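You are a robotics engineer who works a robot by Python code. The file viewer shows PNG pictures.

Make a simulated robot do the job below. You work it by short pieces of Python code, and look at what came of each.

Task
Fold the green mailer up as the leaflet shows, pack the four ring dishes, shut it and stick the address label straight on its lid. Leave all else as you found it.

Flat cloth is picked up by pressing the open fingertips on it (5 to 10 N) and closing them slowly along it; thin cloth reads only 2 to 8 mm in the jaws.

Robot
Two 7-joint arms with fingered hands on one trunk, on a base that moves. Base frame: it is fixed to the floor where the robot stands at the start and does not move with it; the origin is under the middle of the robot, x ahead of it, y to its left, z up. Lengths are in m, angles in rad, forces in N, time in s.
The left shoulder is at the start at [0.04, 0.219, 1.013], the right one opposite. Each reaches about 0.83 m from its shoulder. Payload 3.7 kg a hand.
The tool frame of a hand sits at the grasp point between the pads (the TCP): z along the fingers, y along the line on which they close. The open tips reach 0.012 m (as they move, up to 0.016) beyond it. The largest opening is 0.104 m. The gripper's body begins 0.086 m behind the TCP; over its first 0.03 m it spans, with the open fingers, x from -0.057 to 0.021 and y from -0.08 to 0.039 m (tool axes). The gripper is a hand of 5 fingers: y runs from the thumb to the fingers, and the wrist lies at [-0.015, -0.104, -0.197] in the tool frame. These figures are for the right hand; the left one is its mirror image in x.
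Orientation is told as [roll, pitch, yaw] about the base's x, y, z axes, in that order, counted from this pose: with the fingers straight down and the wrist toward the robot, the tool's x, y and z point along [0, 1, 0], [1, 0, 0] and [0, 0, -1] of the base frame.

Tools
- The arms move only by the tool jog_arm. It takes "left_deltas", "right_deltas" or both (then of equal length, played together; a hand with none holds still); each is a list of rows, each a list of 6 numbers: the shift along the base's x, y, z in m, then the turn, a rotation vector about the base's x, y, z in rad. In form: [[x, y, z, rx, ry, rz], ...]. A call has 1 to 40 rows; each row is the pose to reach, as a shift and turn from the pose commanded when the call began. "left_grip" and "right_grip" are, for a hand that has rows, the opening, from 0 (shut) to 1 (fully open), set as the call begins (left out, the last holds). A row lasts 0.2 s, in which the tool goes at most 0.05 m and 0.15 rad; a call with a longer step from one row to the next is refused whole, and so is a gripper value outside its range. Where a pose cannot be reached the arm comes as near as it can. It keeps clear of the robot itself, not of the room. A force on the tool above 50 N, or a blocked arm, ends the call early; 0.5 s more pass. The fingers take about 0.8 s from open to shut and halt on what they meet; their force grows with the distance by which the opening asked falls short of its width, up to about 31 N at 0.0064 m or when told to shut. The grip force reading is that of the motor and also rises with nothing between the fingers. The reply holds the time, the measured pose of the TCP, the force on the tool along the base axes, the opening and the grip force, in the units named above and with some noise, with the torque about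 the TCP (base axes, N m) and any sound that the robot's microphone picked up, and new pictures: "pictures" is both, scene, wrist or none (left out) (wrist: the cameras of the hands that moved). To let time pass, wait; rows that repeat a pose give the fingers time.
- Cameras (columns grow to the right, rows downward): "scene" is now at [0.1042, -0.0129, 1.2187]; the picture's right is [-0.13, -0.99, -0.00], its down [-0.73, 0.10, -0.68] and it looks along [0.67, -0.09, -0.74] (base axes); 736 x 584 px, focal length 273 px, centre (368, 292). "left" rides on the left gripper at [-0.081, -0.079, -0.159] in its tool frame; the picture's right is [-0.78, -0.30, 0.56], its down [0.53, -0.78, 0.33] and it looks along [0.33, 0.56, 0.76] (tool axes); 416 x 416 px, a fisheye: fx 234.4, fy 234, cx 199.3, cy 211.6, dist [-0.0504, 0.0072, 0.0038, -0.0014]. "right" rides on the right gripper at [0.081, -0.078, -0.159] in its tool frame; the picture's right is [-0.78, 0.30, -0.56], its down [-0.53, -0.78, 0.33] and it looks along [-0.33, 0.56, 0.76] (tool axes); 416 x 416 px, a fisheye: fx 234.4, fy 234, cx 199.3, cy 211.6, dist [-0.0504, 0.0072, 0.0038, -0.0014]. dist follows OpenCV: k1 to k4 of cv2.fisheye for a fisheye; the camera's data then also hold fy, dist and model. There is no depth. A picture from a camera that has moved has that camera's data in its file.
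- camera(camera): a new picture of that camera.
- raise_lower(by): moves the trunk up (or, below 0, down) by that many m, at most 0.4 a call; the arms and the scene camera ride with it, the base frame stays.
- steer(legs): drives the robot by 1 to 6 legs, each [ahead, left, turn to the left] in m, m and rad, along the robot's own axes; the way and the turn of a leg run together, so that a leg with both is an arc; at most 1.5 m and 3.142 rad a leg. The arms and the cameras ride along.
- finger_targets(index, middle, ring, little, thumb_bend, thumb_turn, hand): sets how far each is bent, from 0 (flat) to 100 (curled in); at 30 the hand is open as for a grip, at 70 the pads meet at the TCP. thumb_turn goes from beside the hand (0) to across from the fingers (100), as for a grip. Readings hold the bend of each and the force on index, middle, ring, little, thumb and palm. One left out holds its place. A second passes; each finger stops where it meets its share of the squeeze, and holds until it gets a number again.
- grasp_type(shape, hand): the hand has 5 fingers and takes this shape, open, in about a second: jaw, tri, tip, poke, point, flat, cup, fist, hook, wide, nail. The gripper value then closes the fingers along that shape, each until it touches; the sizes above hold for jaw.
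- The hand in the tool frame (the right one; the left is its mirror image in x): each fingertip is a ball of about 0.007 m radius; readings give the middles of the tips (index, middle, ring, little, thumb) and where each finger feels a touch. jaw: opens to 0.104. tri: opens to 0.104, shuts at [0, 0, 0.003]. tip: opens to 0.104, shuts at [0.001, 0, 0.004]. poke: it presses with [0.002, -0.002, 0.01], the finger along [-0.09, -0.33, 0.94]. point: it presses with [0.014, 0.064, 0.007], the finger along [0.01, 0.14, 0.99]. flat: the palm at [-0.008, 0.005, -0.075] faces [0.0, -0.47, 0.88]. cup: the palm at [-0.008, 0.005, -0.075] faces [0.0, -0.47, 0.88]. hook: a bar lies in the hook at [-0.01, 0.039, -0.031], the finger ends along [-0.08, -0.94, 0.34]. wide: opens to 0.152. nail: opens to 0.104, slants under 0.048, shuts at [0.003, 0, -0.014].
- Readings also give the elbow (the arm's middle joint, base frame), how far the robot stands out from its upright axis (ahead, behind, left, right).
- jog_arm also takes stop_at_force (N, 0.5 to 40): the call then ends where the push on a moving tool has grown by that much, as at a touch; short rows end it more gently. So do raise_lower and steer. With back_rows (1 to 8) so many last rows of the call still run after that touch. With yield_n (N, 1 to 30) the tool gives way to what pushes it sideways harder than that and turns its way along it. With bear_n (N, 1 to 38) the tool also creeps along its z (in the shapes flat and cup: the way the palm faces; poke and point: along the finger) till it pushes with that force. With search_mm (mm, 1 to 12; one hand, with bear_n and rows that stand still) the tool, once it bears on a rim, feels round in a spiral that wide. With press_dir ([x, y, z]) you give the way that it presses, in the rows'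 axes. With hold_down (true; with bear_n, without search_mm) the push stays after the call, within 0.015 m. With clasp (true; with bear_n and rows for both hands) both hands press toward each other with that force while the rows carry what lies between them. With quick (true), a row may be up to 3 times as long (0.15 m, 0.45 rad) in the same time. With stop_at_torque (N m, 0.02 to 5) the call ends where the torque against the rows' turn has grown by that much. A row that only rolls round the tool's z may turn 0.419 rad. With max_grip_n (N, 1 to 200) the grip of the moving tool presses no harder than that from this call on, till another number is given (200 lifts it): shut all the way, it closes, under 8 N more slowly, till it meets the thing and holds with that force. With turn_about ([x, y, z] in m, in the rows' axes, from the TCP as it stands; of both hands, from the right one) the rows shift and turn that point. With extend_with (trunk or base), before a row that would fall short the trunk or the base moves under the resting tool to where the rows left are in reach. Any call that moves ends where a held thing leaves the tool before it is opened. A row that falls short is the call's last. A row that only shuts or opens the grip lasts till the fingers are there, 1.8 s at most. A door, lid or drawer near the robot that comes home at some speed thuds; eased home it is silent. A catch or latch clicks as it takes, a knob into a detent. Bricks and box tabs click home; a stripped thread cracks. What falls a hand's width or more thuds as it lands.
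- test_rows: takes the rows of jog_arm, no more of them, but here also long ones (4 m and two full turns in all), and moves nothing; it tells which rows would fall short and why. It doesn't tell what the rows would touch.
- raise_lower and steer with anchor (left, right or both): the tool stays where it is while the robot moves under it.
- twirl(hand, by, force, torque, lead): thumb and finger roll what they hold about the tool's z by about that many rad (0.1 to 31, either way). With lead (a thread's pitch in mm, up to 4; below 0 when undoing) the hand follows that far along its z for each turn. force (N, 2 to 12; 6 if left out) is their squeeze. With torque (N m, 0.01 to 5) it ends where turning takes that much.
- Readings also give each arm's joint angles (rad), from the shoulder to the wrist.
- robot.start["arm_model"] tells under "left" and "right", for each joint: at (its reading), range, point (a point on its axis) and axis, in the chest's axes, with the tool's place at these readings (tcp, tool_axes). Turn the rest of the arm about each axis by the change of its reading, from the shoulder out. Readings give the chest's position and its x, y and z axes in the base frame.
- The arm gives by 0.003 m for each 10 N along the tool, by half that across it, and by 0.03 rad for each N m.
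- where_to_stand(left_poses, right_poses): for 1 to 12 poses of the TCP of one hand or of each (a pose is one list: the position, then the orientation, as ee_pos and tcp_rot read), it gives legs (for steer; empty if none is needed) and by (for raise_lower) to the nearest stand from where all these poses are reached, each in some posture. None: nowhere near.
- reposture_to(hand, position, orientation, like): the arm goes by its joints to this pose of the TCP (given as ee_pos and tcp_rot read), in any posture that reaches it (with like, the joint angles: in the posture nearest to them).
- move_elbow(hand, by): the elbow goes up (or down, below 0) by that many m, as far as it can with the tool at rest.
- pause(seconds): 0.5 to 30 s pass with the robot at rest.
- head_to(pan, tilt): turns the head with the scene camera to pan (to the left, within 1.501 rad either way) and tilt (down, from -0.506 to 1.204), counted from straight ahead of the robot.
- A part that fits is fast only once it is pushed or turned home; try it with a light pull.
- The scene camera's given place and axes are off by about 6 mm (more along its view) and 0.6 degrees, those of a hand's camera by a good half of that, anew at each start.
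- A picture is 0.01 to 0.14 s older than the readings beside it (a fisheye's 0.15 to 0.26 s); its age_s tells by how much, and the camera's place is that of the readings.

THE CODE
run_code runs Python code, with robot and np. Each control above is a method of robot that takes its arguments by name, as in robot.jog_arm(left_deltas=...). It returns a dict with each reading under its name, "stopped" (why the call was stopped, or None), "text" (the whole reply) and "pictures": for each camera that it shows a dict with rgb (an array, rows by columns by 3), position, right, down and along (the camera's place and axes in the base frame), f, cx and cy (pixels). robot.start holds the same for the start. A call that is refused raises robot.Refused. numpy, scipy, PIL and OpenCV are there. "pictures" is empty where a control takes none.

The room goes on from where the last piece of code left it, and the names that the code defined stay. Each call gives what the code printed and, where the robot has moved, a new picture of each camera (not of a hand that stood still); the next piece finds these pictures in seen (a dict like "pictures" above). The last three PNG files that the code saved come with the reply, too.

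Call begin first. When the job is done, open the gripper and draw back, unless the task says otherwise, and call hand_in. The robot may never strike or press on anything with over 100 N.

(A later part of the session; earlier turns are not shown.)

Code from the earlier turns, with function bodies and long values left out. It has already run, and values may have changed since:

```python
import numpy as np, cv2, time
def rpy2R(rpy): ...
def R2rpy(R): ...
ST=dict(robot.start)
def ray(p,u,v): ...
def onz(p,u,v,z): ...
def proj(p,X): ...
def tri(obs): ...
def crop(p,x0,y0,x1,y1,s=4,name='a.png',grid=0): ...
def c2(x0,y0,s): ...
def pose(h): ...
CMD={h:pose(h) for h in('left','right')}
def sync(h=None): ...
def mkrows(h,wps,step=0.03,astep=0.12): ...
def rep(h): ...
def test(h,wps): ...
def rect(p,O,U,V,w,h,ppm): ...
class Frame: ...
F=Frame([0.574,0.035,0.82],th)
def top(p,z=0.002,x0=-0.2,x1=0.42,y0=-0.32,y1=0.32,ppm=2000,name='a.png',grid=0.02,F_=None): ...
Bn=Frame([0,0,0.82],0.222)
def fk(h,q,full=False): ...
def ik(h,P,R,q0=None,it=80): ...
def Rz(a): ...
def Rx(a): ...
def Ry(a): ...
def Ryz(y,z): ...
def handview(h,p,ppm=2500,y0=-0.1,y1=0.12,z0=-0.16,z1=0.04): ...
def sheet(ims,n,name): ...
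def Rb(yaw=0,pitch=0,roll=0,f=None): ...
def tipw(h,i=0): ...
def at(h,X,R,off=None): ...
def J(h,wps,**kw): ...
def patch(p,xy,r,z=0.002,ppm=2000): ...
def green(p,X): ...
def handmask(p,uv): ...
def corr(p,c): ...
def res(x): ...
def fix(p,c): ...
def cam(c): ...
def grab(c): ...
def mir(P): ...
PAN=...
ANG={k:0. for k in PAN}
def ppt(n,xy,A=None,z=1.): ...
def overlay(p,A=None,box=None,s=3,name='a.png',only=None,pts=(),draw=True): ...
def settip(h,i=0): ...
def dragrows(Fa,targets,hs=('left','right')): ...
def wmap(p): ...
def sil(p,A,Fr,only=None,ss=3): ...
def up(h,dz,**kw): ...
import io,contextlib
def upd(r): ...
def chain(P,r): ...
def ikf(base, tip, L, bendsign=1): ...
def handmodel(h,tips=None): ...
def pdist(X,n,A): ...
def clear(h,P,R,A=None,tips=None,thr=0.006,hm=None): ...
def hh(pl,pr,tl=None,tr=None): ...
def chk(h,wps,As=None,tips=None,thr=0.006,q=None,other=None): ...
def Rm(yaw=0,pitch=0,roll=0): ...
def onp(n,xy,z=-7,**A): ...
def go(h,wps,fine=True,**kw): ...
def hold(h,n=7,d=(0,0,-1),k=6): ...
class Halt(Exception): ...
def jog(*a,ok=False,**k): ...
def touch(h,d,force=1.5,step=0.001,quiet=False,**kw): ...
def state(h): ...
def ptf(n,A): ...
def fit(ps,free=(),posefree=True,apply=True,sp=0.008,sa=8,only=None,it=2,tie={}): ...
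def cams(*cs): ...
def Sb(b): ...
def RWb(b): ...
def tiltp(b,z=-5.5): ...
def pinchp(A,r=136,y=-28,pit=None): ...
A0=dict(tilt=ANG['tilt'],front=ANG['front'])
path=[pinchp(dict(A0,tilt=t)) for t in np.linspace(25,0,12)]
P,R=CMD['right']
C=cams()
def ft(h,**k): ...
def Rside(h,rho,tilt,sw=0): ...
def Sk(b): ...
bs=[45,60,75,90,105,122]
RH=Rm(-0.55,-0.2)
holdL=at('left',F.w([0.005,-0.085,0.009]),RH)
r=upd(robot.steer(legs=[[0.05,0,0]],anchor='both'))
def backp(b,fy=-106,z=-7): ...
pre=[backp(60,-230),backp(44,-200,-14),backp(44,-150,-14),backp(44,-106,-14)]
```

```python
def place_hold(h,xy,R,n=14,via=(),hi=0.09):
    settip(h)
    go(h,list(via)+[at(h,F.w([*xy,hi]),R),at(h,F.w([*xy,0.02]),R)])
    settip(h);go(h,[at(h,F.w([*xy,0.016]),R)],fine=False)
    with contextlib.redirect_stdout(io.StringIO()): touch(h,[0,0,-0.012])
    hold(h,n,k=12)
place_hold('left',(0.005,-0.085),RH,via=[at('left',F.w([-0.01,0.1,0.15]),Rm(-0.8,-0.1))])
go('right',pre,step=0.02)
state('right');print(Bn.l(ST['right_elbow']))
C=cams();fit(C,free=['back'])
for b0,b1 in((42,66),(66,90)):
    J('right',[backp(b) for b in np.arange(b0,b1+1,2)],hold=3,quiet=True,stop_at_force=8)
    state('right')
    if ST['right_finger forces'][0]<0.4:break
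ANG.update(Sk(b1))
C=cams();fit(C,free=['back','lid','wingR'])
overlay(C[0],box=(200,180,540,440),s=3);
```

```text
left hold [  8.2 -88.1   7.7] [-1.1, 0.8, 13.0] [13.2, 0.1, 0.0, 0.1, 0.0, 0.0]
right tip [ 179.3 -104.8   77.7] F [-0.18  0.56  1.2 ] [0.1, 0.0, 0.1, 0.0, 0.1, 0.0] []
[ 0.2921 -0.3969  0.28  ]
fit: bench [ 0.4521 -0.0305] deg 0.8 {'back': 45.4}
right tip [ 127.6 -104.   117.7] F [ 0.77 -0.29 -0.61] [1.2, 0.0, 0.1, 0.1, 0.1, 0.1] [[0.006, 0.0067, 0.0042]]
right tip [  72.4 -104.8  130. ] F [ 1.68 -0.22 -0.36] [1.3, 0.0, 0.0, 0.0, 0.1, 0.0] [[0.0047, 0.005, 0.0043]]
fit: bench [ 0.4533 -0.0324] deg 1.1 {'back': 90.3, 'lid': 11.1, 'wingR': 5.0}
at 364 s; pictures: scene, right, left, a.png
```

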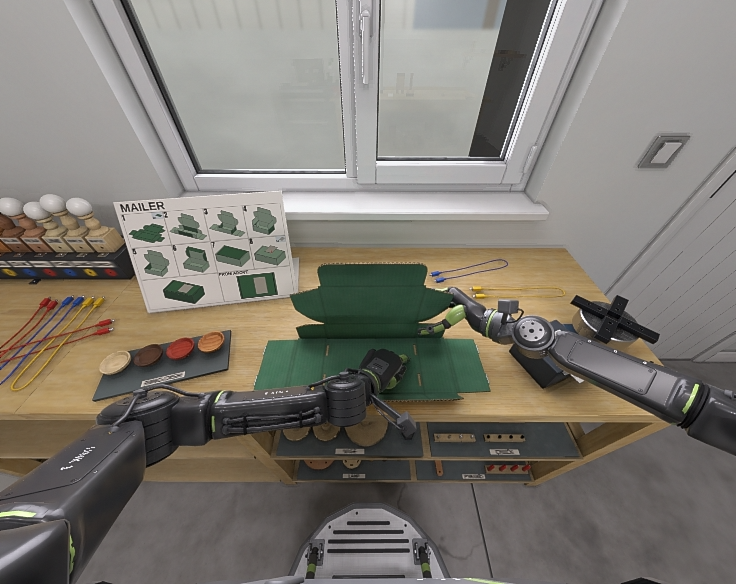

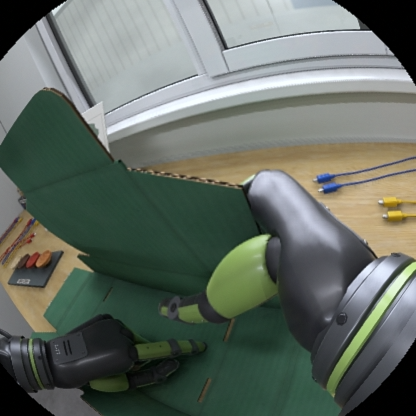

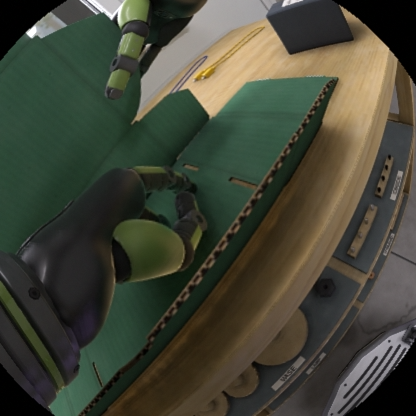

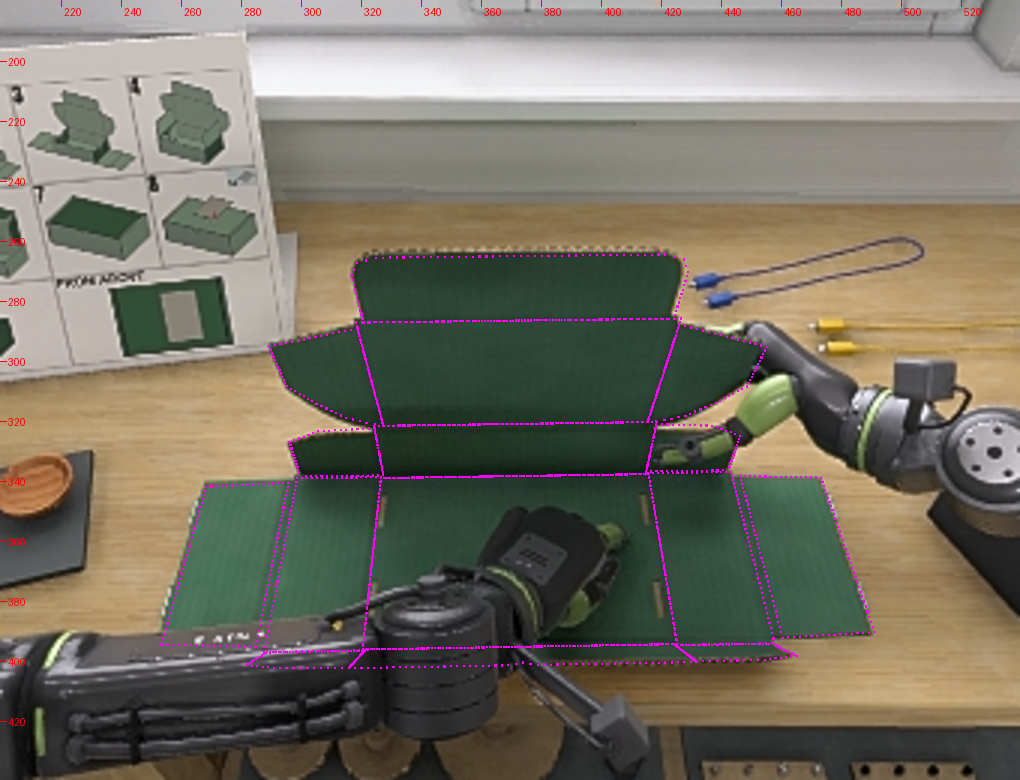

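```python
for b0,b1 in((90,106),(106,118)):
    J('right',[backp(b) for b in np.arange(b0,b1+1,2)],hold=3,quiet=True,stop_at_force=6)
    state('right');state('left')
ANG.update(Sk(b1));Cb=cams()
J('right',[backp(b) for b in np.arange(118,75,-3)],hold=3,quiet=True);state('right')
ANG.update(back=89,lid=0,wingR=0)
go('right',[backp(76,-200),backp(76,-240)],fine=False)
C=cams();fit(C,free=['back','lid'])
overlay(C[0],box=(200,180,540,440),s=3);overlay(C[2],s=2,name='b.png');
```

```text
right tip [  36.2 -104.3  123.5] F [ 0.94 -0.03  0.64] [1.0, 0.1, 0.1, 0.1, 0.1, 0.0] [[0.0057, 0.0045, 0.0039]]
left tip [  9.7 -85.6   8.8] F [-0.09  0.93 14.28] [14.3, 0.0, 0.0, 0.0, 0.0, 0.1] [[-0.0138, 0.0622, 0.0036]]
right tip [  13.  -102.1  113.4] F [ 0.96 -0.44  1.  ] [1.1, 0.0, 0.1, 0.0, 0.0, 0.1] [[0.006, 0.0042, 0.0035]]
left tip [  9.6 -85.6   8.8] F [ 0.17  0.51 14.01] [13.9, 0.1, 0.0, 0.0, 0.0, 0.0] [[-0.0135, 0.0618, 0.0033]]
right tip [ 101.9 -105.5  124.7] F [-0.23 -0.13 -0.26] [0.1, 0.0, 0.0, 0.0, 0.0, 0.0] []
fit: bench [ 0.4533 -0.0313] deg 0.8 {'back': 90.3, 'lid': 1.5}
at 376 s; pictures: scene, right, a.png, b.png
```

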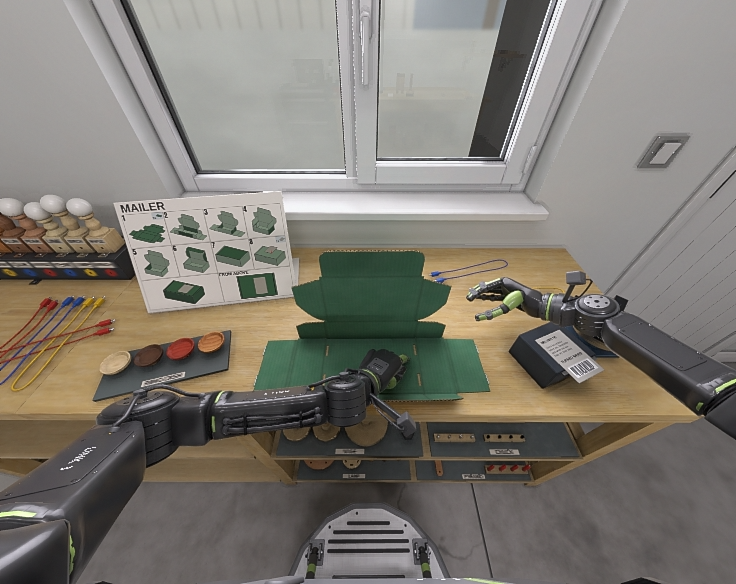

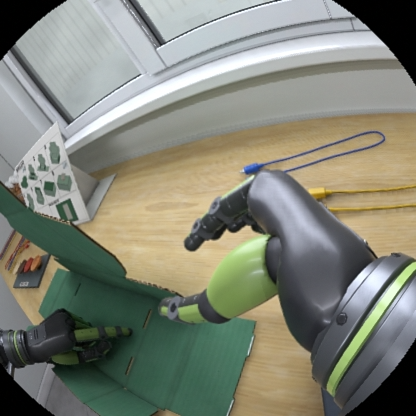

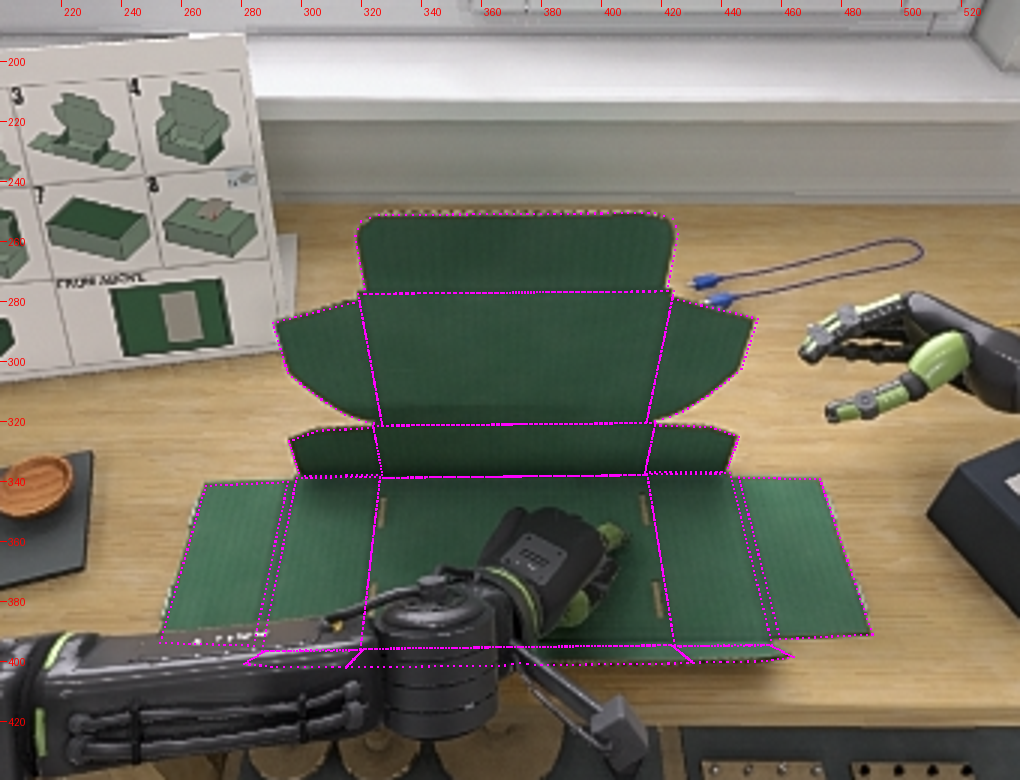

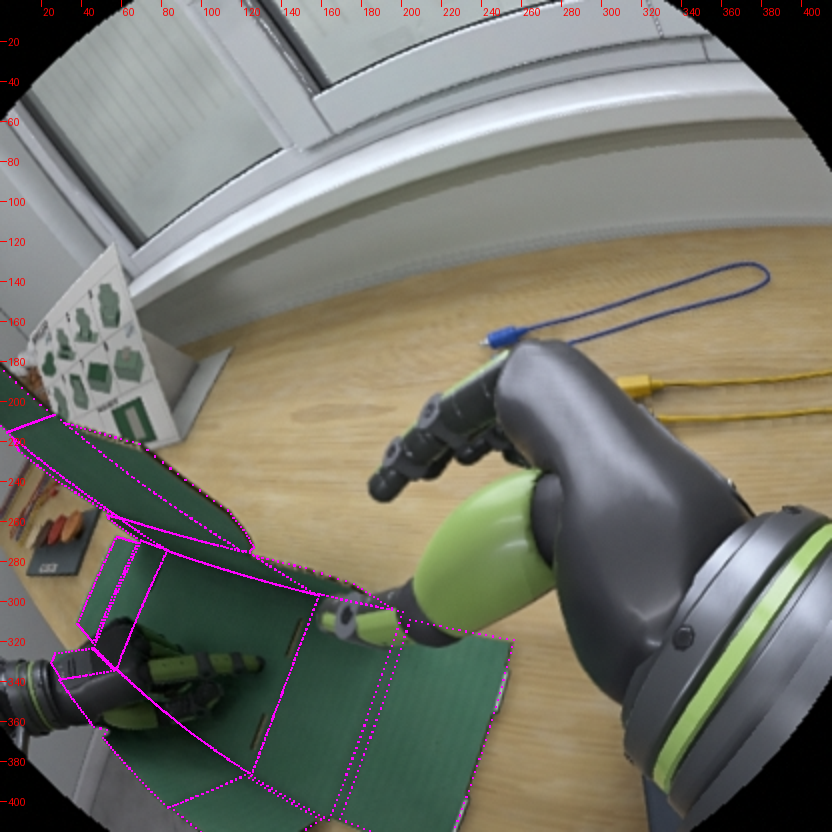

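```python
sync('left');up('left',0.07)
go('right',[(F.w([0.0,-0.26,0.2]),Rm(0.9,-0.3))],fine=False)
upd(robot.grasp_type(shape='point',hand='right'));upd(robot.pause(seconds=0.8));settip('right');settip('left')
RH=Rm(-1.42,0.15);holdL=at('left',F.w([0.008,0.03,0.009]),RH)
chk('left',[at('left',F.w([-0.01,0.03,0.12]),Rm(-1.0,0.0)),at('left',F.w([0.008,0.03,0.09]),RH),holdL],[{},{},{'front':122}],thr=0.015)
def frontp(a,z=-7):return at('right',onp('front',(-132,30),z=z,front=a),Rm(0.3,-0.55+0.25*(a-60)/60))
aa=[55,75,95,120]
pre=[at('right',F.w([-0.14,-0.1,0.14]),Rm(0.5,-0.4)),at('right',F.w([-0.15,0.03,0.09]),Rm(0.3,-0.5)),at('right',F.w([-0.145,0.03,0.045]),Rm(0.3,-0.55)),frontp(55,-14)]
chk('right',pre,thr=0.012)
chk('right',[frontp(a) for a in aa],[{'front':a} for a in aa],other=holdL,thr=0.012);
test('right',pre+[frontp(a) for a in aa])
```

```text
0 ok [ 1.3  0.8 -1.5  2.1  1.1 -0.9  0.3] {} 
1 ok [ 1.3  0.7 -1.5  1.7  1.6 -1.  -0.5] {'little/lid': 3, 'palm/lid': 0, 'palm/tuck': 8, 'palm/wingL': 4} 
2 ok [ 1.2  0.6 -1.6  1.6  1.5 -0.9 -0.5] {'index/base': 0, 'index/bench': 2, 'little/back': 9, 'little/lid': 6, 'palm/lid': 3, 'palm/wingL': 7} 
0 IKERR 0.059 [ 0.4  1.4 -1.5  2.5 -0.8 -0.7  1.7] {} 
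1 ok [ 0.2  0.6 -1.6  2.4 -0.9 -1.5  1.3] {} 
2 ok [ 0.2  0.6 -1.6  2.2 -1.  -1.4  1.4] {} 
3 ok [ 0.3  0.6 -1.6  2.2 -1.  -1.3  1.5] {'index/front': 9} 
0 ok [-0.3  0.4 -1.   2.2 -1.  -0.8  1.1] {'index/front': -1} (0.104, 'thumb', 'index')
1 ok [-0.3  0.4 -1.   2.2 -0.8 -0.9  0.9] {'index/front': 0} (0.089, 'thumb', 'index')
2 ok [-0.2  0.4 -0.9  2.3 -0.6 -1.1  0.8] {'index/front': 0} (0.072, 'thumb', 'index')
3 ok [-0.   0.3 -0.9  2.3 -0.4 -1.2  0.7] {'index/front': 0} (0.05, 'thumb', 'index')
right hand would fall short: row 1, 2, 3, 4, 5, 6, 7, 8 (row 1: joint 4 at its end (1 is at the shoulder); short by 0.1 m and 0.175 rad; another posture of the arm reaches the last pose; with extend_with the robot looks for a place from which the rows are in reach)
right fingertips at the last pose, as now bent (base frame): [[0.384, 0.087, 0.871], [0.324, 0.023, 0.905], [0.328, 0.008, 0.908], [0.334, -0.003, 0.913], [0.349, 0.07, 0.887]]
at 383 s; pictures: scene, right, left
```

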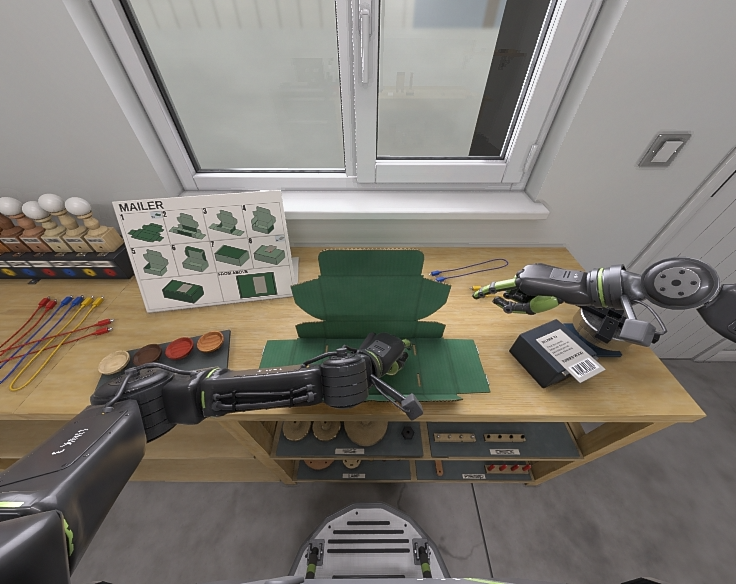

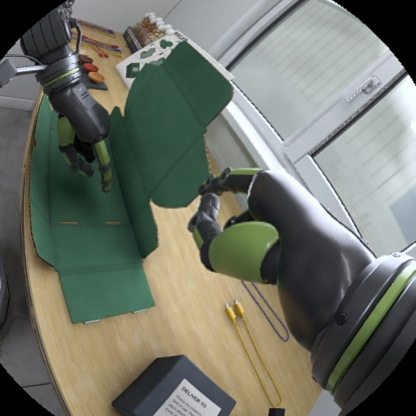

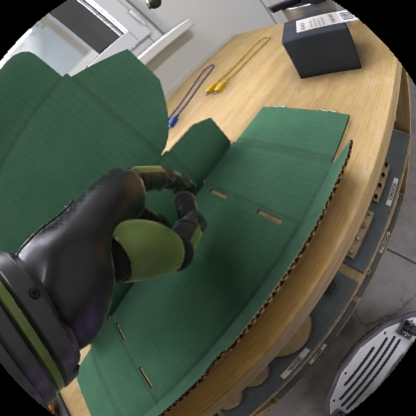

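```python
def drive(dx,dy=0,anchor='both'):
    r=upd(robot.steer(legs=[[dx,dy,0]],**({'anchor':anchor} if anchor else {})));sync();print('drive',r['stopped'],Bn.l([*r['robot x, y, heading'][:2],0])[:2],r['robot x, y, heading'][2])
drive(-0.09)
RH=Rm(-1.32,0.15,0.05);holdL=at('left',F.w([0.002,0.03,0.009]),RH)
via=[at('left',F.w([-0.015,0.03,0.12]),Rm(-1.0,0.0))]
chk('left',via+[at('left',F.w([0.002,0.03,0.09]),RH),holdL],[{},{},{'front':122}],thr=0.015)
pre[0]=at('right',F.w([-0.12,-0.08,0.12]),Rm(0.5,-0.4))
chk('right',pre,thr=0.012)
test('right',pre+[frontp(a) for a in aa])
```

```text
drive None [-0.0843 -0.0266] 0.225
0 ok [ 1.3  0.7 -1.5  1.7  1.4 -0.9  0. ] {} 
1 ok [ 1.4  0.5 -1.5  1.4  1.6 -1.  -0.6] {'palm/lid': 14} 
2 ok [ 1.2  0.5 -1.6  1.3  1.6 -0.9 -0.6] {'index/base': 0, 'index/bench': 2} 
0 ok [ 0.2  1.  -0.9  2.4  0.  -0.8  0.9] {} 
1 ok [ 0.   0.5 -1.1  2.3 -0.6 -1.1  1. ] {} 
2 ok [-0.   0.5 -1.1  2.1 -0.8 -1.   1.1] {} 
3 ok [ 0.   0.5 -1.1  2.  -0.8 -0.9  1.2] {'index/front': 9} 
every row is in reach
right fingertips at the last pose, as now bent (base frame): [[0.387, 0.086, 0.872], [0.327, 0.023, 0.906], [0.331, 0.008, 0.909], [0.336, -0.003, 0.914], [0.351, 0.07, 0.888]]
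at 385 s; pictures: scene
```

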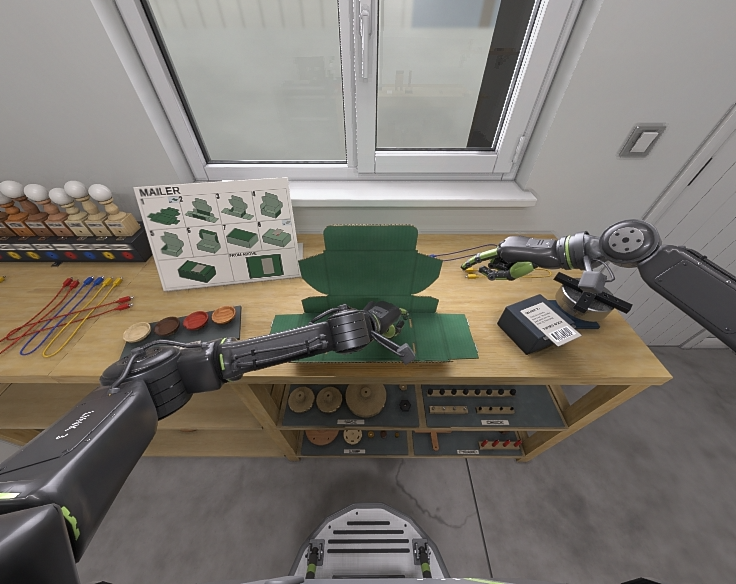

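```python
place_hold('left',(0.002,0.03),RH,via=via)
go('right',pre,step=0.025)
C=cams();fit(C,free=['front','back'])
for a0,a1 in((55,90),(90,117)):
    J('right',[frontp(a,-6) for a in np.linspace(a0,a1,14)],hold=3,quiet=True,stop_at_force=9)
    state('right')
J('right',[frontp(a) for a in np.linspace(117,80,10)]+[frontp(80,-25)],hold=1,quiet=True)
ANG['front']=89
C=cams();fit(C,free=['front','back'])
overlay(C[0],box=(200,180,540,440),s=3);overlay(C[1],s=2,name='b.png');
```

```text
left hold [ 1.5 28.7  9.5] [-1.7, 4.0, 14.4] [13.8, 0.0, 0.1, 0.0, 0.0, 0.0]
fit: bench [ 0.4534 -0.0294] deg 0.4 {'front': 57.8, 'back': 90.1}
right tip [-84.7  27.   55.9] F [-3.91 -0.03 -1.41] [3.6, 0.1, 0.1, 0.1, 0.0, 0.0] [[0.0103, 0.0689, 0.0045]]
right tip [-59.7  28.1  54.4] F [-4.55 -0.17  0.41] [4.0, 0.0, 0.1, 0.1, 0.1, 0.0] [[0.0108, 0.07, 0.0051]]
fit: bench [ 0.4545 -0.0292] deg 0.4 {'front': 84.1, 'back': 90.4}
at 413 s; pictures: scene, right, left, a.png, b.png
```

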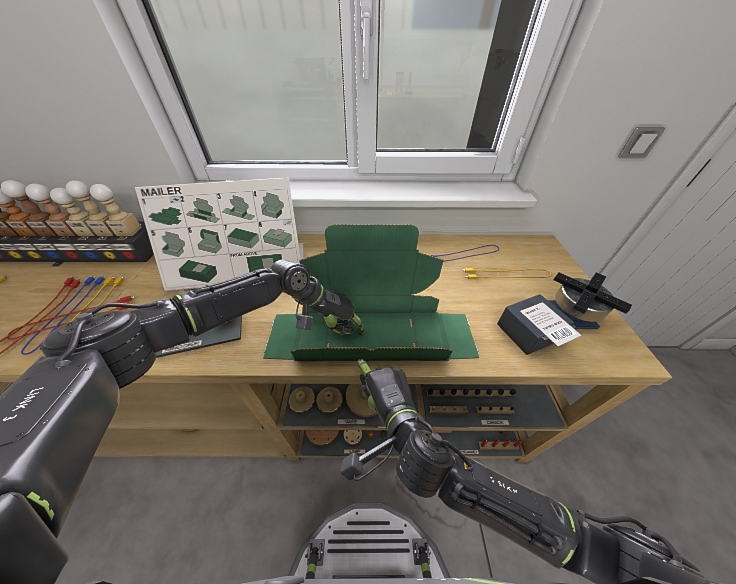

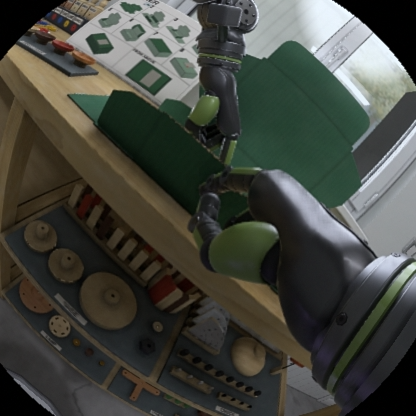

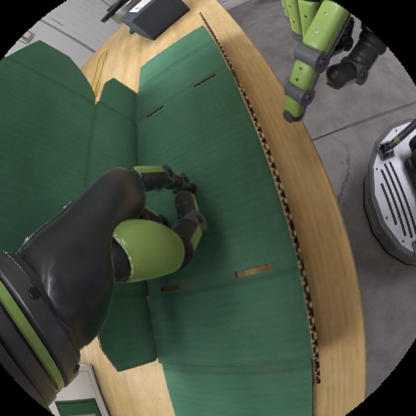

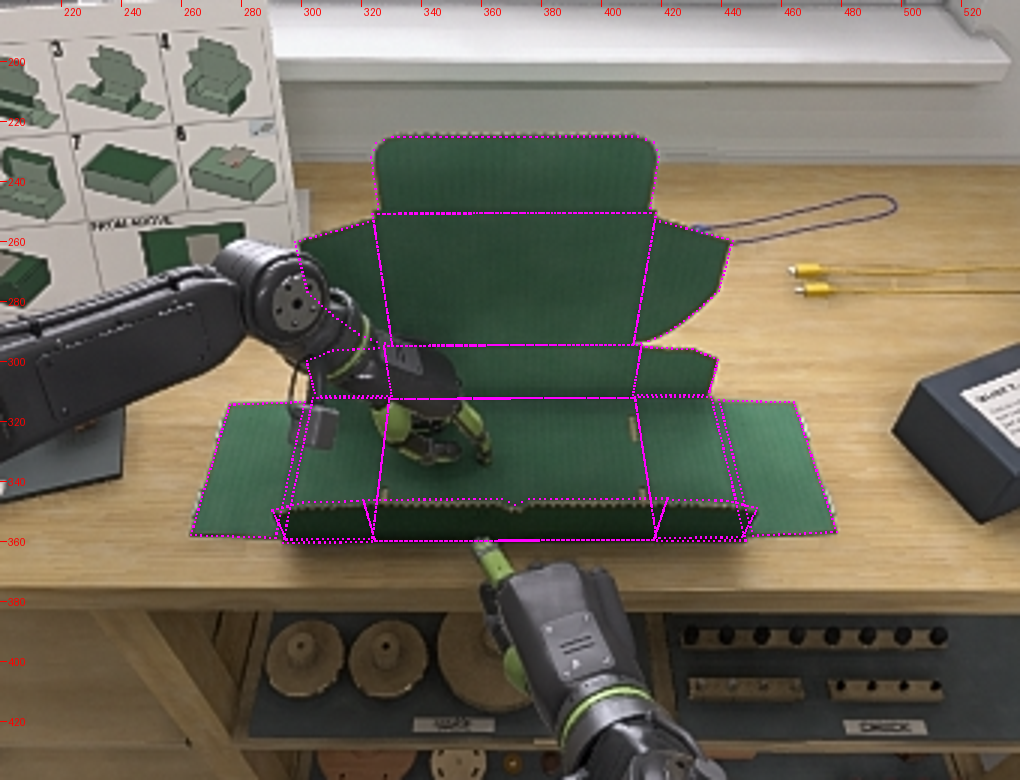

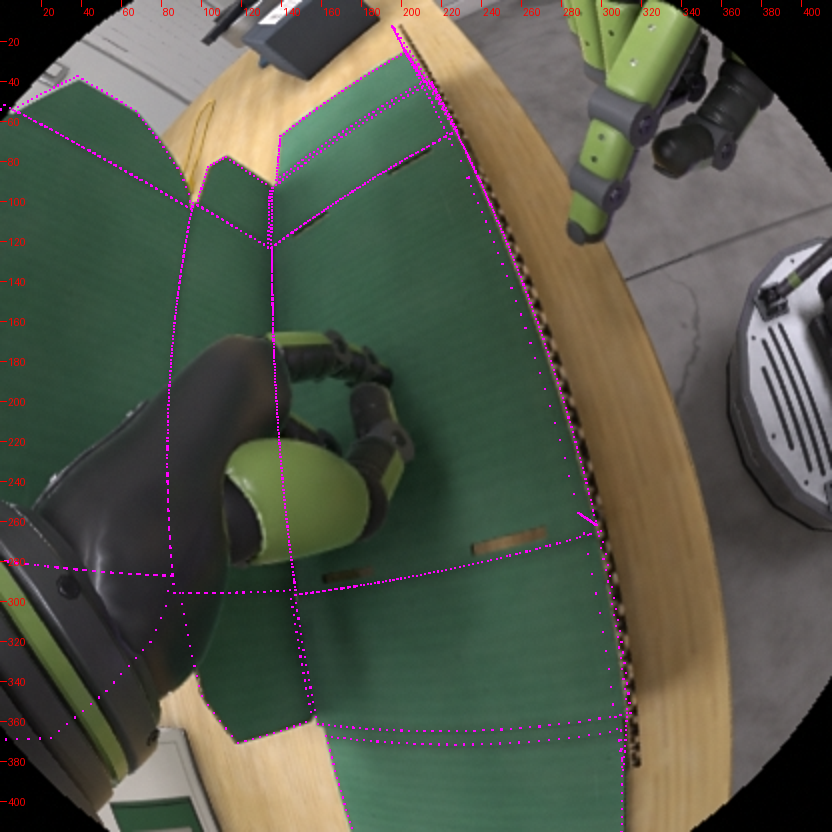

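```python
J('right',[frontp(80,-12)]+[frontp(a,-6) for a in np.linspace(82,124,18)],hold=3,quiet=True,stop_at_force=9);state('right')
J('right',[frontp(a) for a in np.linspace(124,84,10)]+[frontp(84,-25)],hold=1,quiet=True)
ANG['front']=90
C=cams();fit(C,free=['back'])
top(C[1],z=0.074,x0=-0.11,x1=-0.04,y0=-0.2,y1=0.2,ppm=3500,name='a.png',grid=0.01)
top(C[1],z=0.002,x0=-0.09,x1=0.09,y0=-0.2,y1=0.2,ppm=3500,name='b.png',grid=0.01);
```

```text
right tip [-53.1  28.2  53. ] F [-3.77  0.01  1.17] [4.1, 0.0, 0.0, 0.0, 0.0, 0.0] [[0.0096, 0.0686, 0.0048]]
fit: bench [ 0.4534 -0.0286] deg 0.3 {'back': 90.1}
at 421 s; pictures: scene, right, a.png, b.png
```

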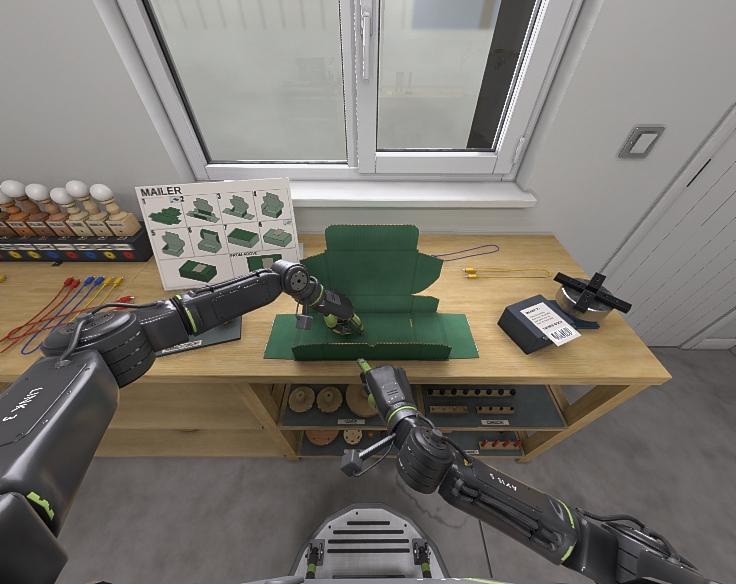

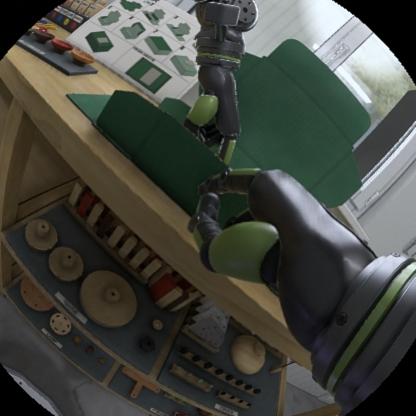

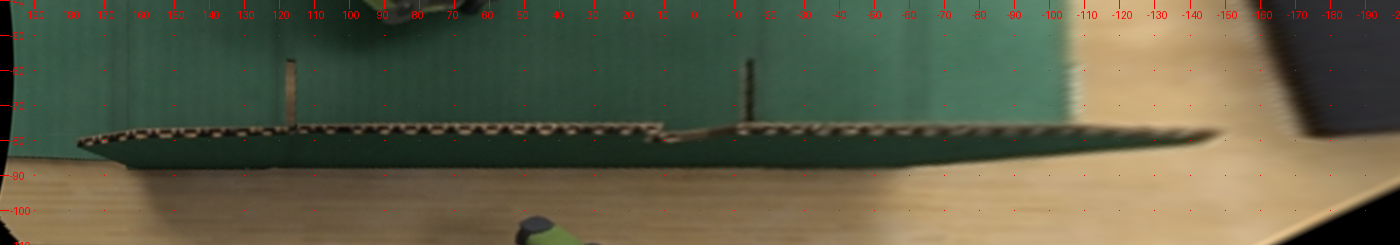

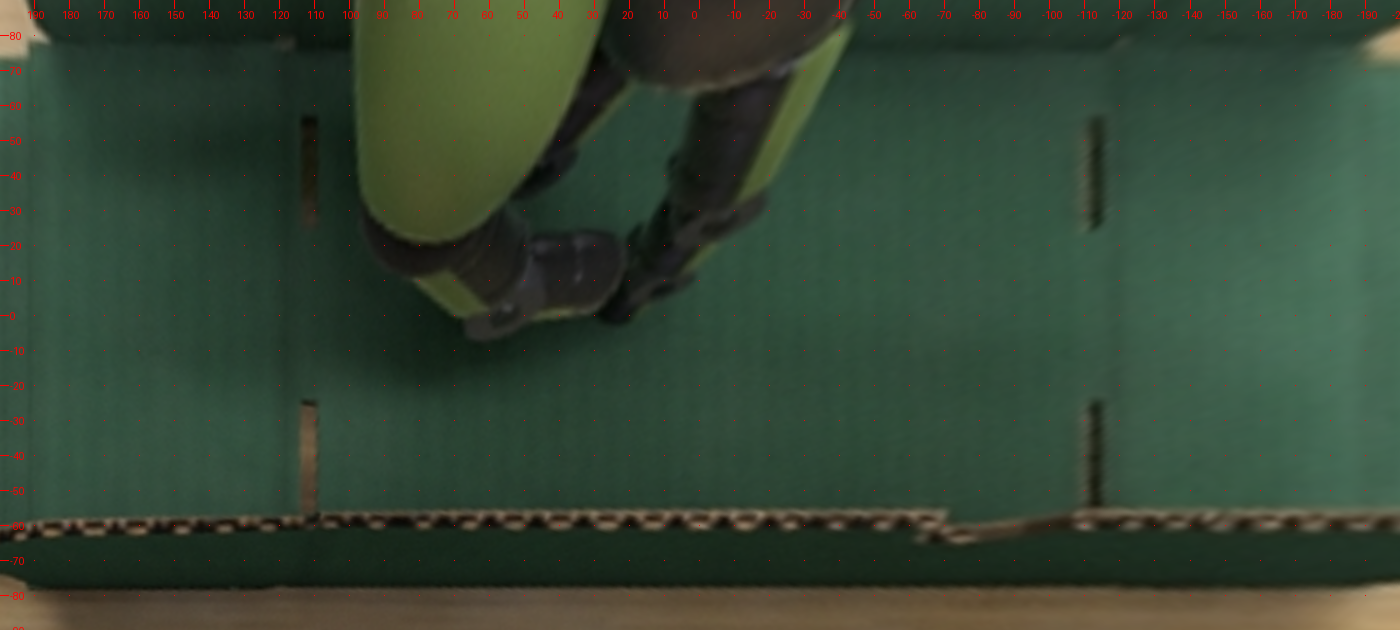

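```python
ANG.update(front=90,back=90,lid=1)
go('right',[at('right',F.w([-0.13,-0.02,0.11]),Rm(0.45,-0.4)),at('right',F.w([-0.05,-0.22,0.14]),Rm(1.0,-0.25))],fine=False)
sync('left');up('left',0.01)
drive(0.07)
def earp(side,which,a,z=-7.5,r=52,hgt=38):
    h='right' if side=='R' else 'left';s=-1 if side=='R' else 1
    n='e'+which+side
    X=onp(n,((77+hgt)*(1 if which=='b' else -1),s*(115.5+r)),z=z,**{n:a})
    yaw=np.interp(a,[0,50,122],[1.5,1.35,0.95]) if which=='b' else np.interp(a,[0,122],[0.85,1.15])
    return at(h,X,Rm(-s*yaw,-0.25))
aa=[-5,20,50,80,100,122]
settip('right')
chk('right',[earp('R','b',a) for a in aa],[{'ebR':max(a,0)} for a in aa],other=CMD['left'],thr=0.01)
chk('right',[earp('R','f',a) for a in aa],[{'efR':max(a,0),'ebR':90} for a in aa],other=CMD['left'],thr=0.01);
```

```text
drive None [-0.014  -0.0262] 0.23
0 ok [ 1.1  0.5 -1.1  0.6  2.1 -1.4 -1.7] {'index/ebR': 5, 'thumb/ebR': 8} (0.198, 'index', 'index')
1 ok [ 1.   0.7 -1.1  0.9  2.1 -1.2 -1.6] {'index/ebR': 1} (0.19, 'index', 'index')
2 ok [ 0.8  0.8 -1.1  1.2  2.1 -1.  -1.4] {'index/ebR': 0} (0.172, 'index', 'index')
3 ok [ 0.8  0.9 -1.1  1.5  2.  -0.7 -1.1] {'index/ebR': 0} (0.147, 'index', 'index')
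4 ok [ 0.8  1.  -1.2  1.6  1.8 -0.6 -0.9] {'index/ebR': 0} (0.129, 'index', 'index')
5 ok [ 0.8  1.  -1.3  1.7  1.5 -0.4 -0.4] {'index/ebR': 0} (0.11, 'index', 'index')
0 ok [ 0.5  1.4 -1.2  2.1  1.  -0.2 -0. ] {'index/efR': 5} (0.199, 'index', 'index')
1 ok [ 0.7  1.3 -1.4  2.   1.5 -0.2 -0.5] {'index/efR': 0} (0.191, 'index', 'index')
2 ok [ 0.7  1.2 -1.3  1.9  1.8 -0.3 -0.8] {'index/efR': 0} (0.173, 'index', 'index')
3 ok [ 0.8  1.2 -1.3  1.8  1.8 -0.4 -0.8] {'index/efR': 0} (0.147, 'index', 'index')
4 ok [ 0.8  1.1 -1.3  1.8  1.8 -0.5 -0.8] {'index/efR': 0} (0.129, 'index', 'index')
5 ok [ 0.8  1.1 -1.3  1.8  1.8 -0.5 -0.8] {'index/efR': 0} (0.111, 'index', 'index')
at 428 s; pictures: scene, right
```

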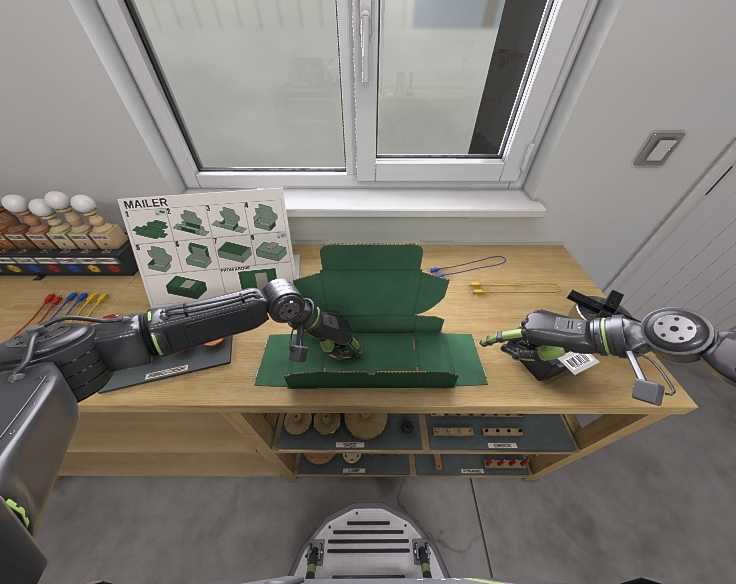

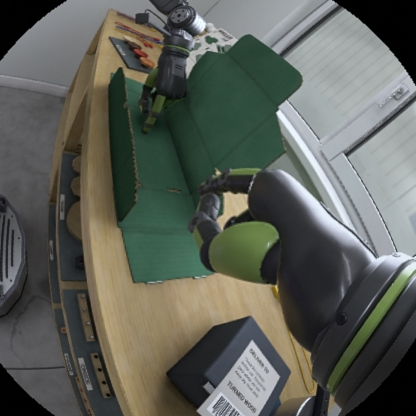

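```python
def rehold(h,n=14):
    with contextlib.redirect_stdout(io.StringIO()): touch(h,[0,0,-0.02])
    hold(h,n,k=12)
rehold('left')
def foldear(side,which,amax=122,pre=True,a0=-8):
    h='right' if side=='R' else 'left';s=-1 if side=='R' else 1
    if pre:
        P,R=earp(side,which,-8,z=-10)
        if which=='b': w=[(P+F.R@[-0.035,s*0.055,0.06],R),(P+F.R@[0,s*0.05,0.02],R),(P,R)]
        else: w=[(P+F.R@[0.03,s*0.05,0.07],R),(P+F.R@[-0.005,s*0.045,0.03],R),(P+F.R@[-0.005,0,0],R)]
        for p_,r_ in w:
            c=clear(h,p_,r_,thr=0.004)
            if c:print('near',c)
        go(h,w,step=0.02)
    am=(a0+amax)/2
    for x0,x1 in((a0,am),(am,amax)):
        J(h,[earp(side,which,a) for a in np.linspace(x0,x1,14)],hold=3,quiet=True,stop_at_force=6);state(h)
    J(h,[earp(side,which,a) for a in np.linspace(amax,80,8)],quiet=True)
    J(h,[(CMD[h][0]+F.R@[0,s*0.02,0.005],None),(CMD[h][0]+F.R@[0,s*0.045,0.04],None)],quiet=True)
    ANG['e'+which+side]=90
foldear('R','b')
C=cams();fit(C,free=['back'])
overlay(C[1],s=2,name='a.png');overlay(C[2],s=2,name='b.png');
```

```text
left hold [ 2.4 25.   8.9] [-3.3, 3.2, 11.3] [12.1, 0.1, 0.0, 0.1, 0.0, 0.0]
right tip [  35.7 -149.7   40.5] F [ 0.5  -0.83 -0.31] [1.1, 0.0, 0.1, 0.0, 0.1, 0.0] [[0.0199, 0.0678, 0.0047]]
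right tip [ 25.6 -96.9  39.7] F [-0.16 -0.86 -0.11] [0.8, 0.1, 0.0, 0.0, 0.0, 0.0] [[0.0112, 0.0683, 0.006]]
fit: bench [ 0.454  -0.0314] deg 0.6 {'back': 86.5}
at 449 s; pictures: scene, right, left, a.png, b.png
```

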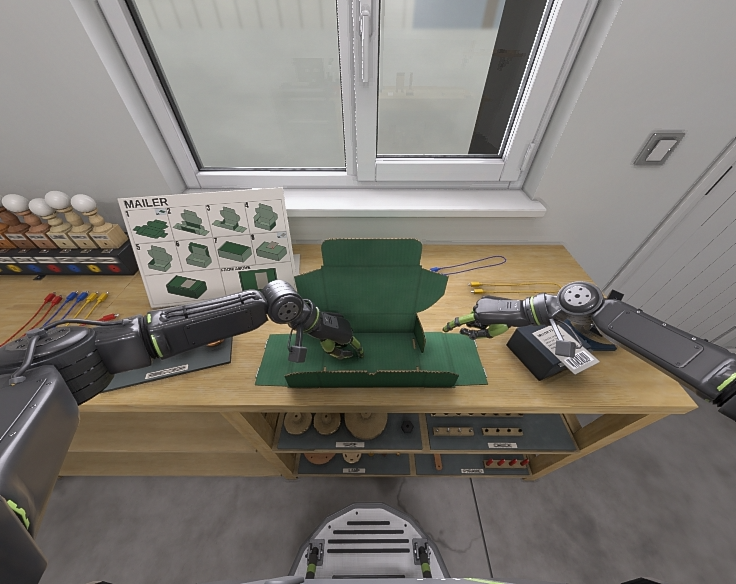

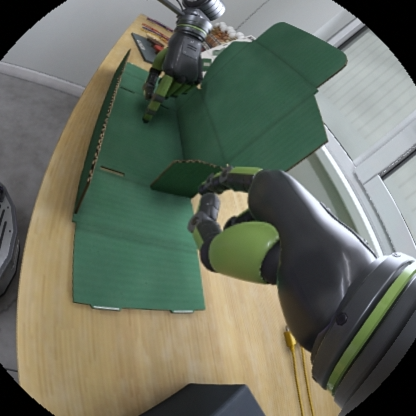

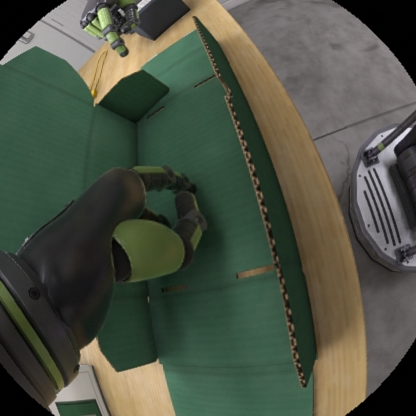

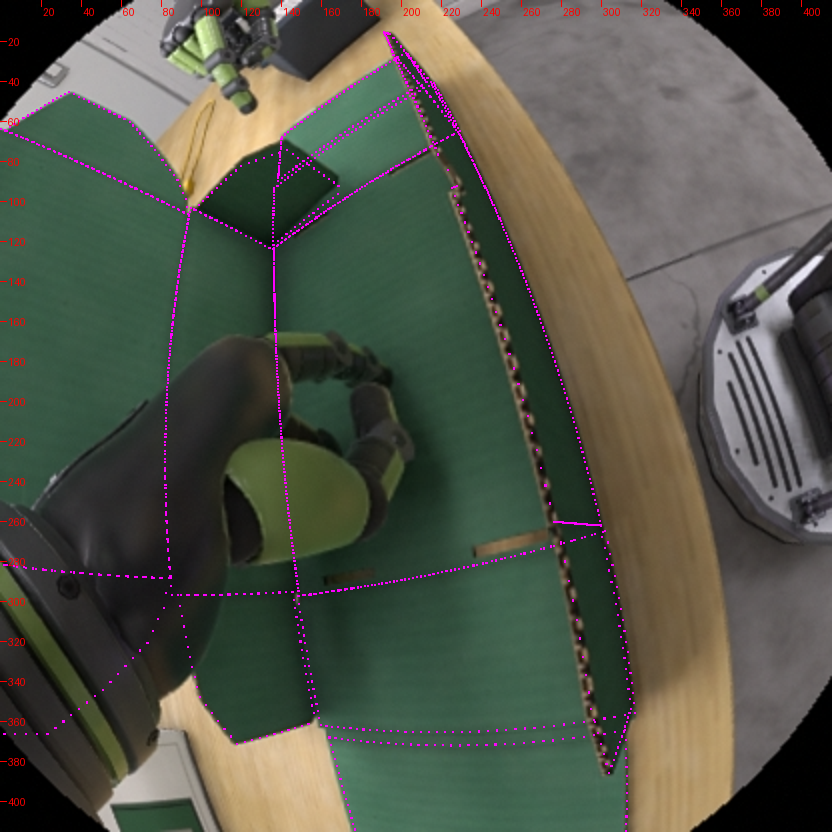

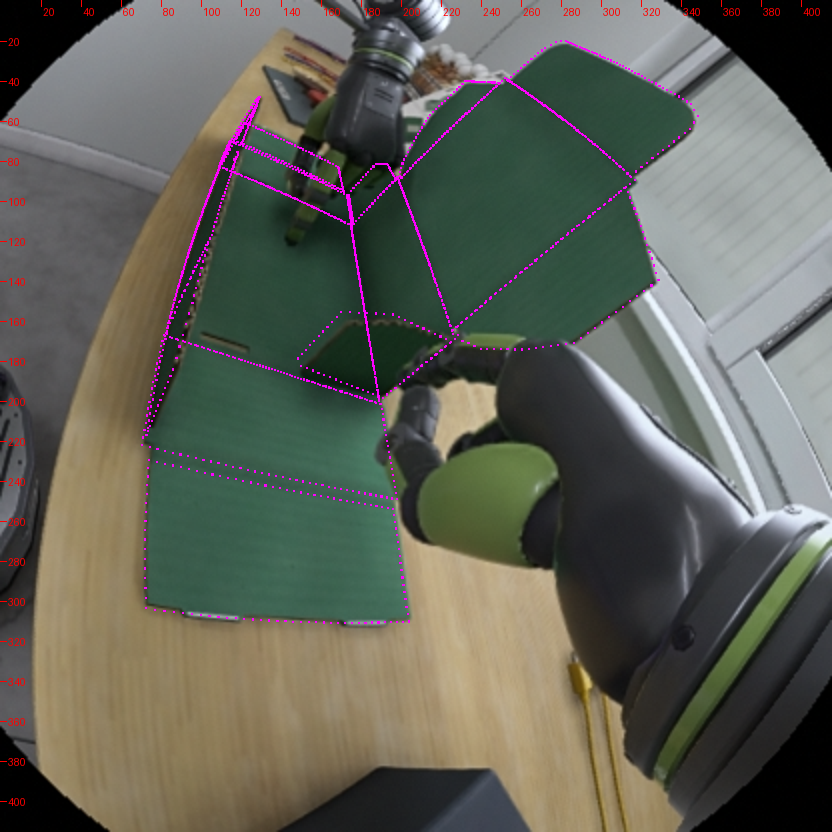

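```python
from scipy.ndimage import map_coordinates
def gradimg(p):
    if '_g' not in p:
        g=cv2.GaussianBlur(np.log(p['rgb'].astype(np.float32)+15),(0,0),0.8)
        p['_g']=(cv2.Sobel(g,cv2.CV_32F,1,0)/8,cv2.Sobel(g,cv2.CV_32F,0,1)/8)
    return p['_g']
def visible(p,X,A,skip):
    c=F.l(p['position']);ok=np.ones(len(X),bool)
    for m in PAN:
        if m in skip:continue
        R,t=ptf(m,A);a=(c-t)@R*1000;B=(X-t)@R*1000
        k=(1-a[2])/(B[:,2]-a[2]+1e-9);Q=a[:2]+k[:,None]*(B[:,:2]-a[:2]);poly=np.array(PAN[m][3],np.float32)
        for i in np.where((k>0)&(k<0.985)&ok)[0]:
            if cv2.pointPolygonTest(poly,(float(Q[i,0]),float(Q[i,1])),False)>0:ok[i]=False
    for h in('left','right'):
        P,R=pose(h)
        for k,S_ in handmodel(h).items():
            if k=='cam' and p['cam']==h:continue
            Cc=F.l(P+S_[:,:3]@R.T);d=X-c;L=np.linalg.norm(d,axis=1);d=d/L[:,None]
            tt=(Cc-c)@d.T;dist=np.sqrt(np.maximum(((Cc-c)**2).sum(1)[:,None]-tt**2,0))
            ok&=~((dist<S_[:,3:4]+0.003)&(tt>0.02)&(tt<L)).any(0)
    return ok
def edgepts(n):
    P=np.array(PAN[n][3],float);hp=np.array(PAN[n][1],float);ax=np.array(PAN[n][2][:2],float);S_=[];T=[]
    for a,b in zip(P,np.roll(P,-1,0)):
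        k=max(1,int(np.linalg.norm(a-b)/3))
        for t in (np.arange(k)+.5)/k:
            x=a+(b-a)*t;d=x-hp
            if abs(d[0]*ax[1]-d[1]*ax[0])>15:S_.append(x);T.append((b-a)/np.linalg.norm(b-a))
    return np.array(S_),np.array(T)
def scan(C,n,rng=16,par=None,apply=True):
    par=par or n;S_,T=edgepts(n);z=np.ones((len(S_),1));res=[]
    def XX(a,S_):
        R,t=ptf(n,dict(ANG,**{par:a}));return np.c_[S_,z]/1000@R.T+t
    aa=ANG[par]+np.arange(-rng,rng+.1,1.)
    for p in C:
        vis=visible(p,XX(ANG[par],S_),ANG,[n]);gx,gy=gradimg(p);sc=[]
        for a in aa:
            uv=proj(p,F.w(XX(a,S_)));tv=proj(p,F.w(XX(a,S_+T)))-uv;w=np.linalg.norm(tv,axis=1);tv/=w[:,None]+1e-9
            g=np.stack([map_coordinates(gx[...,c],uv.T[::-1],order=1)*-tv[:,1]+map_coordinates(gy[...,c],uv.T[::-1],order=1)*tv[:,0] for c in range(3)],1)
            sc.append((np.minimum(np.linalg.norm(g,axis=1),0.25)*w*vis).sum())
        res.append(np.array(sc))
    tot=cv2.GaussianBlur(sum(res)[None].astype(np.float32),(0,0),1.0)[0];best=float(aa[tot.argmax()])
    print('scan',par,round(best,1),[(p['cam'],round(float(aa[r_.argmax()]),0),round(float(r_.max()-np.median(r_)),1)) for p,r_ in zip(C,res)])
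    if apply:ANG[par]=best
    return best
ANG['ebR']=84
scan(C,'ebR');scan(C,'front');fit(C,free=['back','lid'])
```

```text
scan ebR 81.0 [('scene', 83.0, 1.1), ('left', 82.0, 3.6), ('right', 81.0, 6.7)]
scan front 90.0 [('scene', 88.0, 7.5), ('left', 82.0, 19.8), ('right', 85.0, 8.4)]
fit: bench [ 0.454  -0.0314] deg 0.6 {'back': 86.3, 'lid': 1.2}
at 449 s; pictures: none, as the robot has not moved
```

```python
go('right',[earp('R','b',76,z=-22),earp('R','b',76)],fine=True)
foldear('R','b',133,pre=False,a0=76)
go('right',[(CMD['right'][0]+F.R@[-0.03,-0.05,0.03],None)],fine=False)
foldear('R','f',132)
C=cams();fit(C,free=['back','lid']);scan(C,'ebR');scan(C,'efR');scan(C,'front')
overlay(C[1],s=2,name='a.png');
```

```text
right tip [  29.  -111.5   40.2] F [-0.14 -0.41  0.19] [0.4, 0.1, 0.0, 0.0, 0.1, 0.0] [[0.0192, 0.0678, 0.0048]]
right tip [ 37.3 -87.9  42.1] F [-0.93 -0.78  0.51] [1.1, 0.1, 0.1, 0.1, 0.1, 0.0] [[0.0095, 0.069, 0.0045]]
right tip [ -34.7 -149.9   41. ] F [-0.43 -0.83  0.29] [0.9, 0.0, 0.0, 0.0, 0.0, 0.0] [[0.0113, 0.068, 0.0059]]
right tip [-31.9 -90.2  42.9] F [ 0.65 -0.95  0.19] [0.9, 0.1, 0.0, 0.0, 0.0, 0.1] [[0.0185, 0.0686, 0.0048]]
fit: bench [ 0.454  -0.0312] deg 0.4 {'back': 82.9, 'lid': 1.2}
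scan ebR 96.0 [('scene', 98.0, 1.5), ('left', 94.0, 5.8), ('right', 96.0, 3.3)]
scan efR 87.0 [('scene', 89.0, 0.9), ('left', 85.0, 4.9), ('right', 88.0, 5.5)]
scan front 88.0 [('scene', 87.0, 7.2), ('left', 82.0, 18.4), ('right', 87.0, 5.3)]
at 479 s; pictures: scene, right, a.png
```

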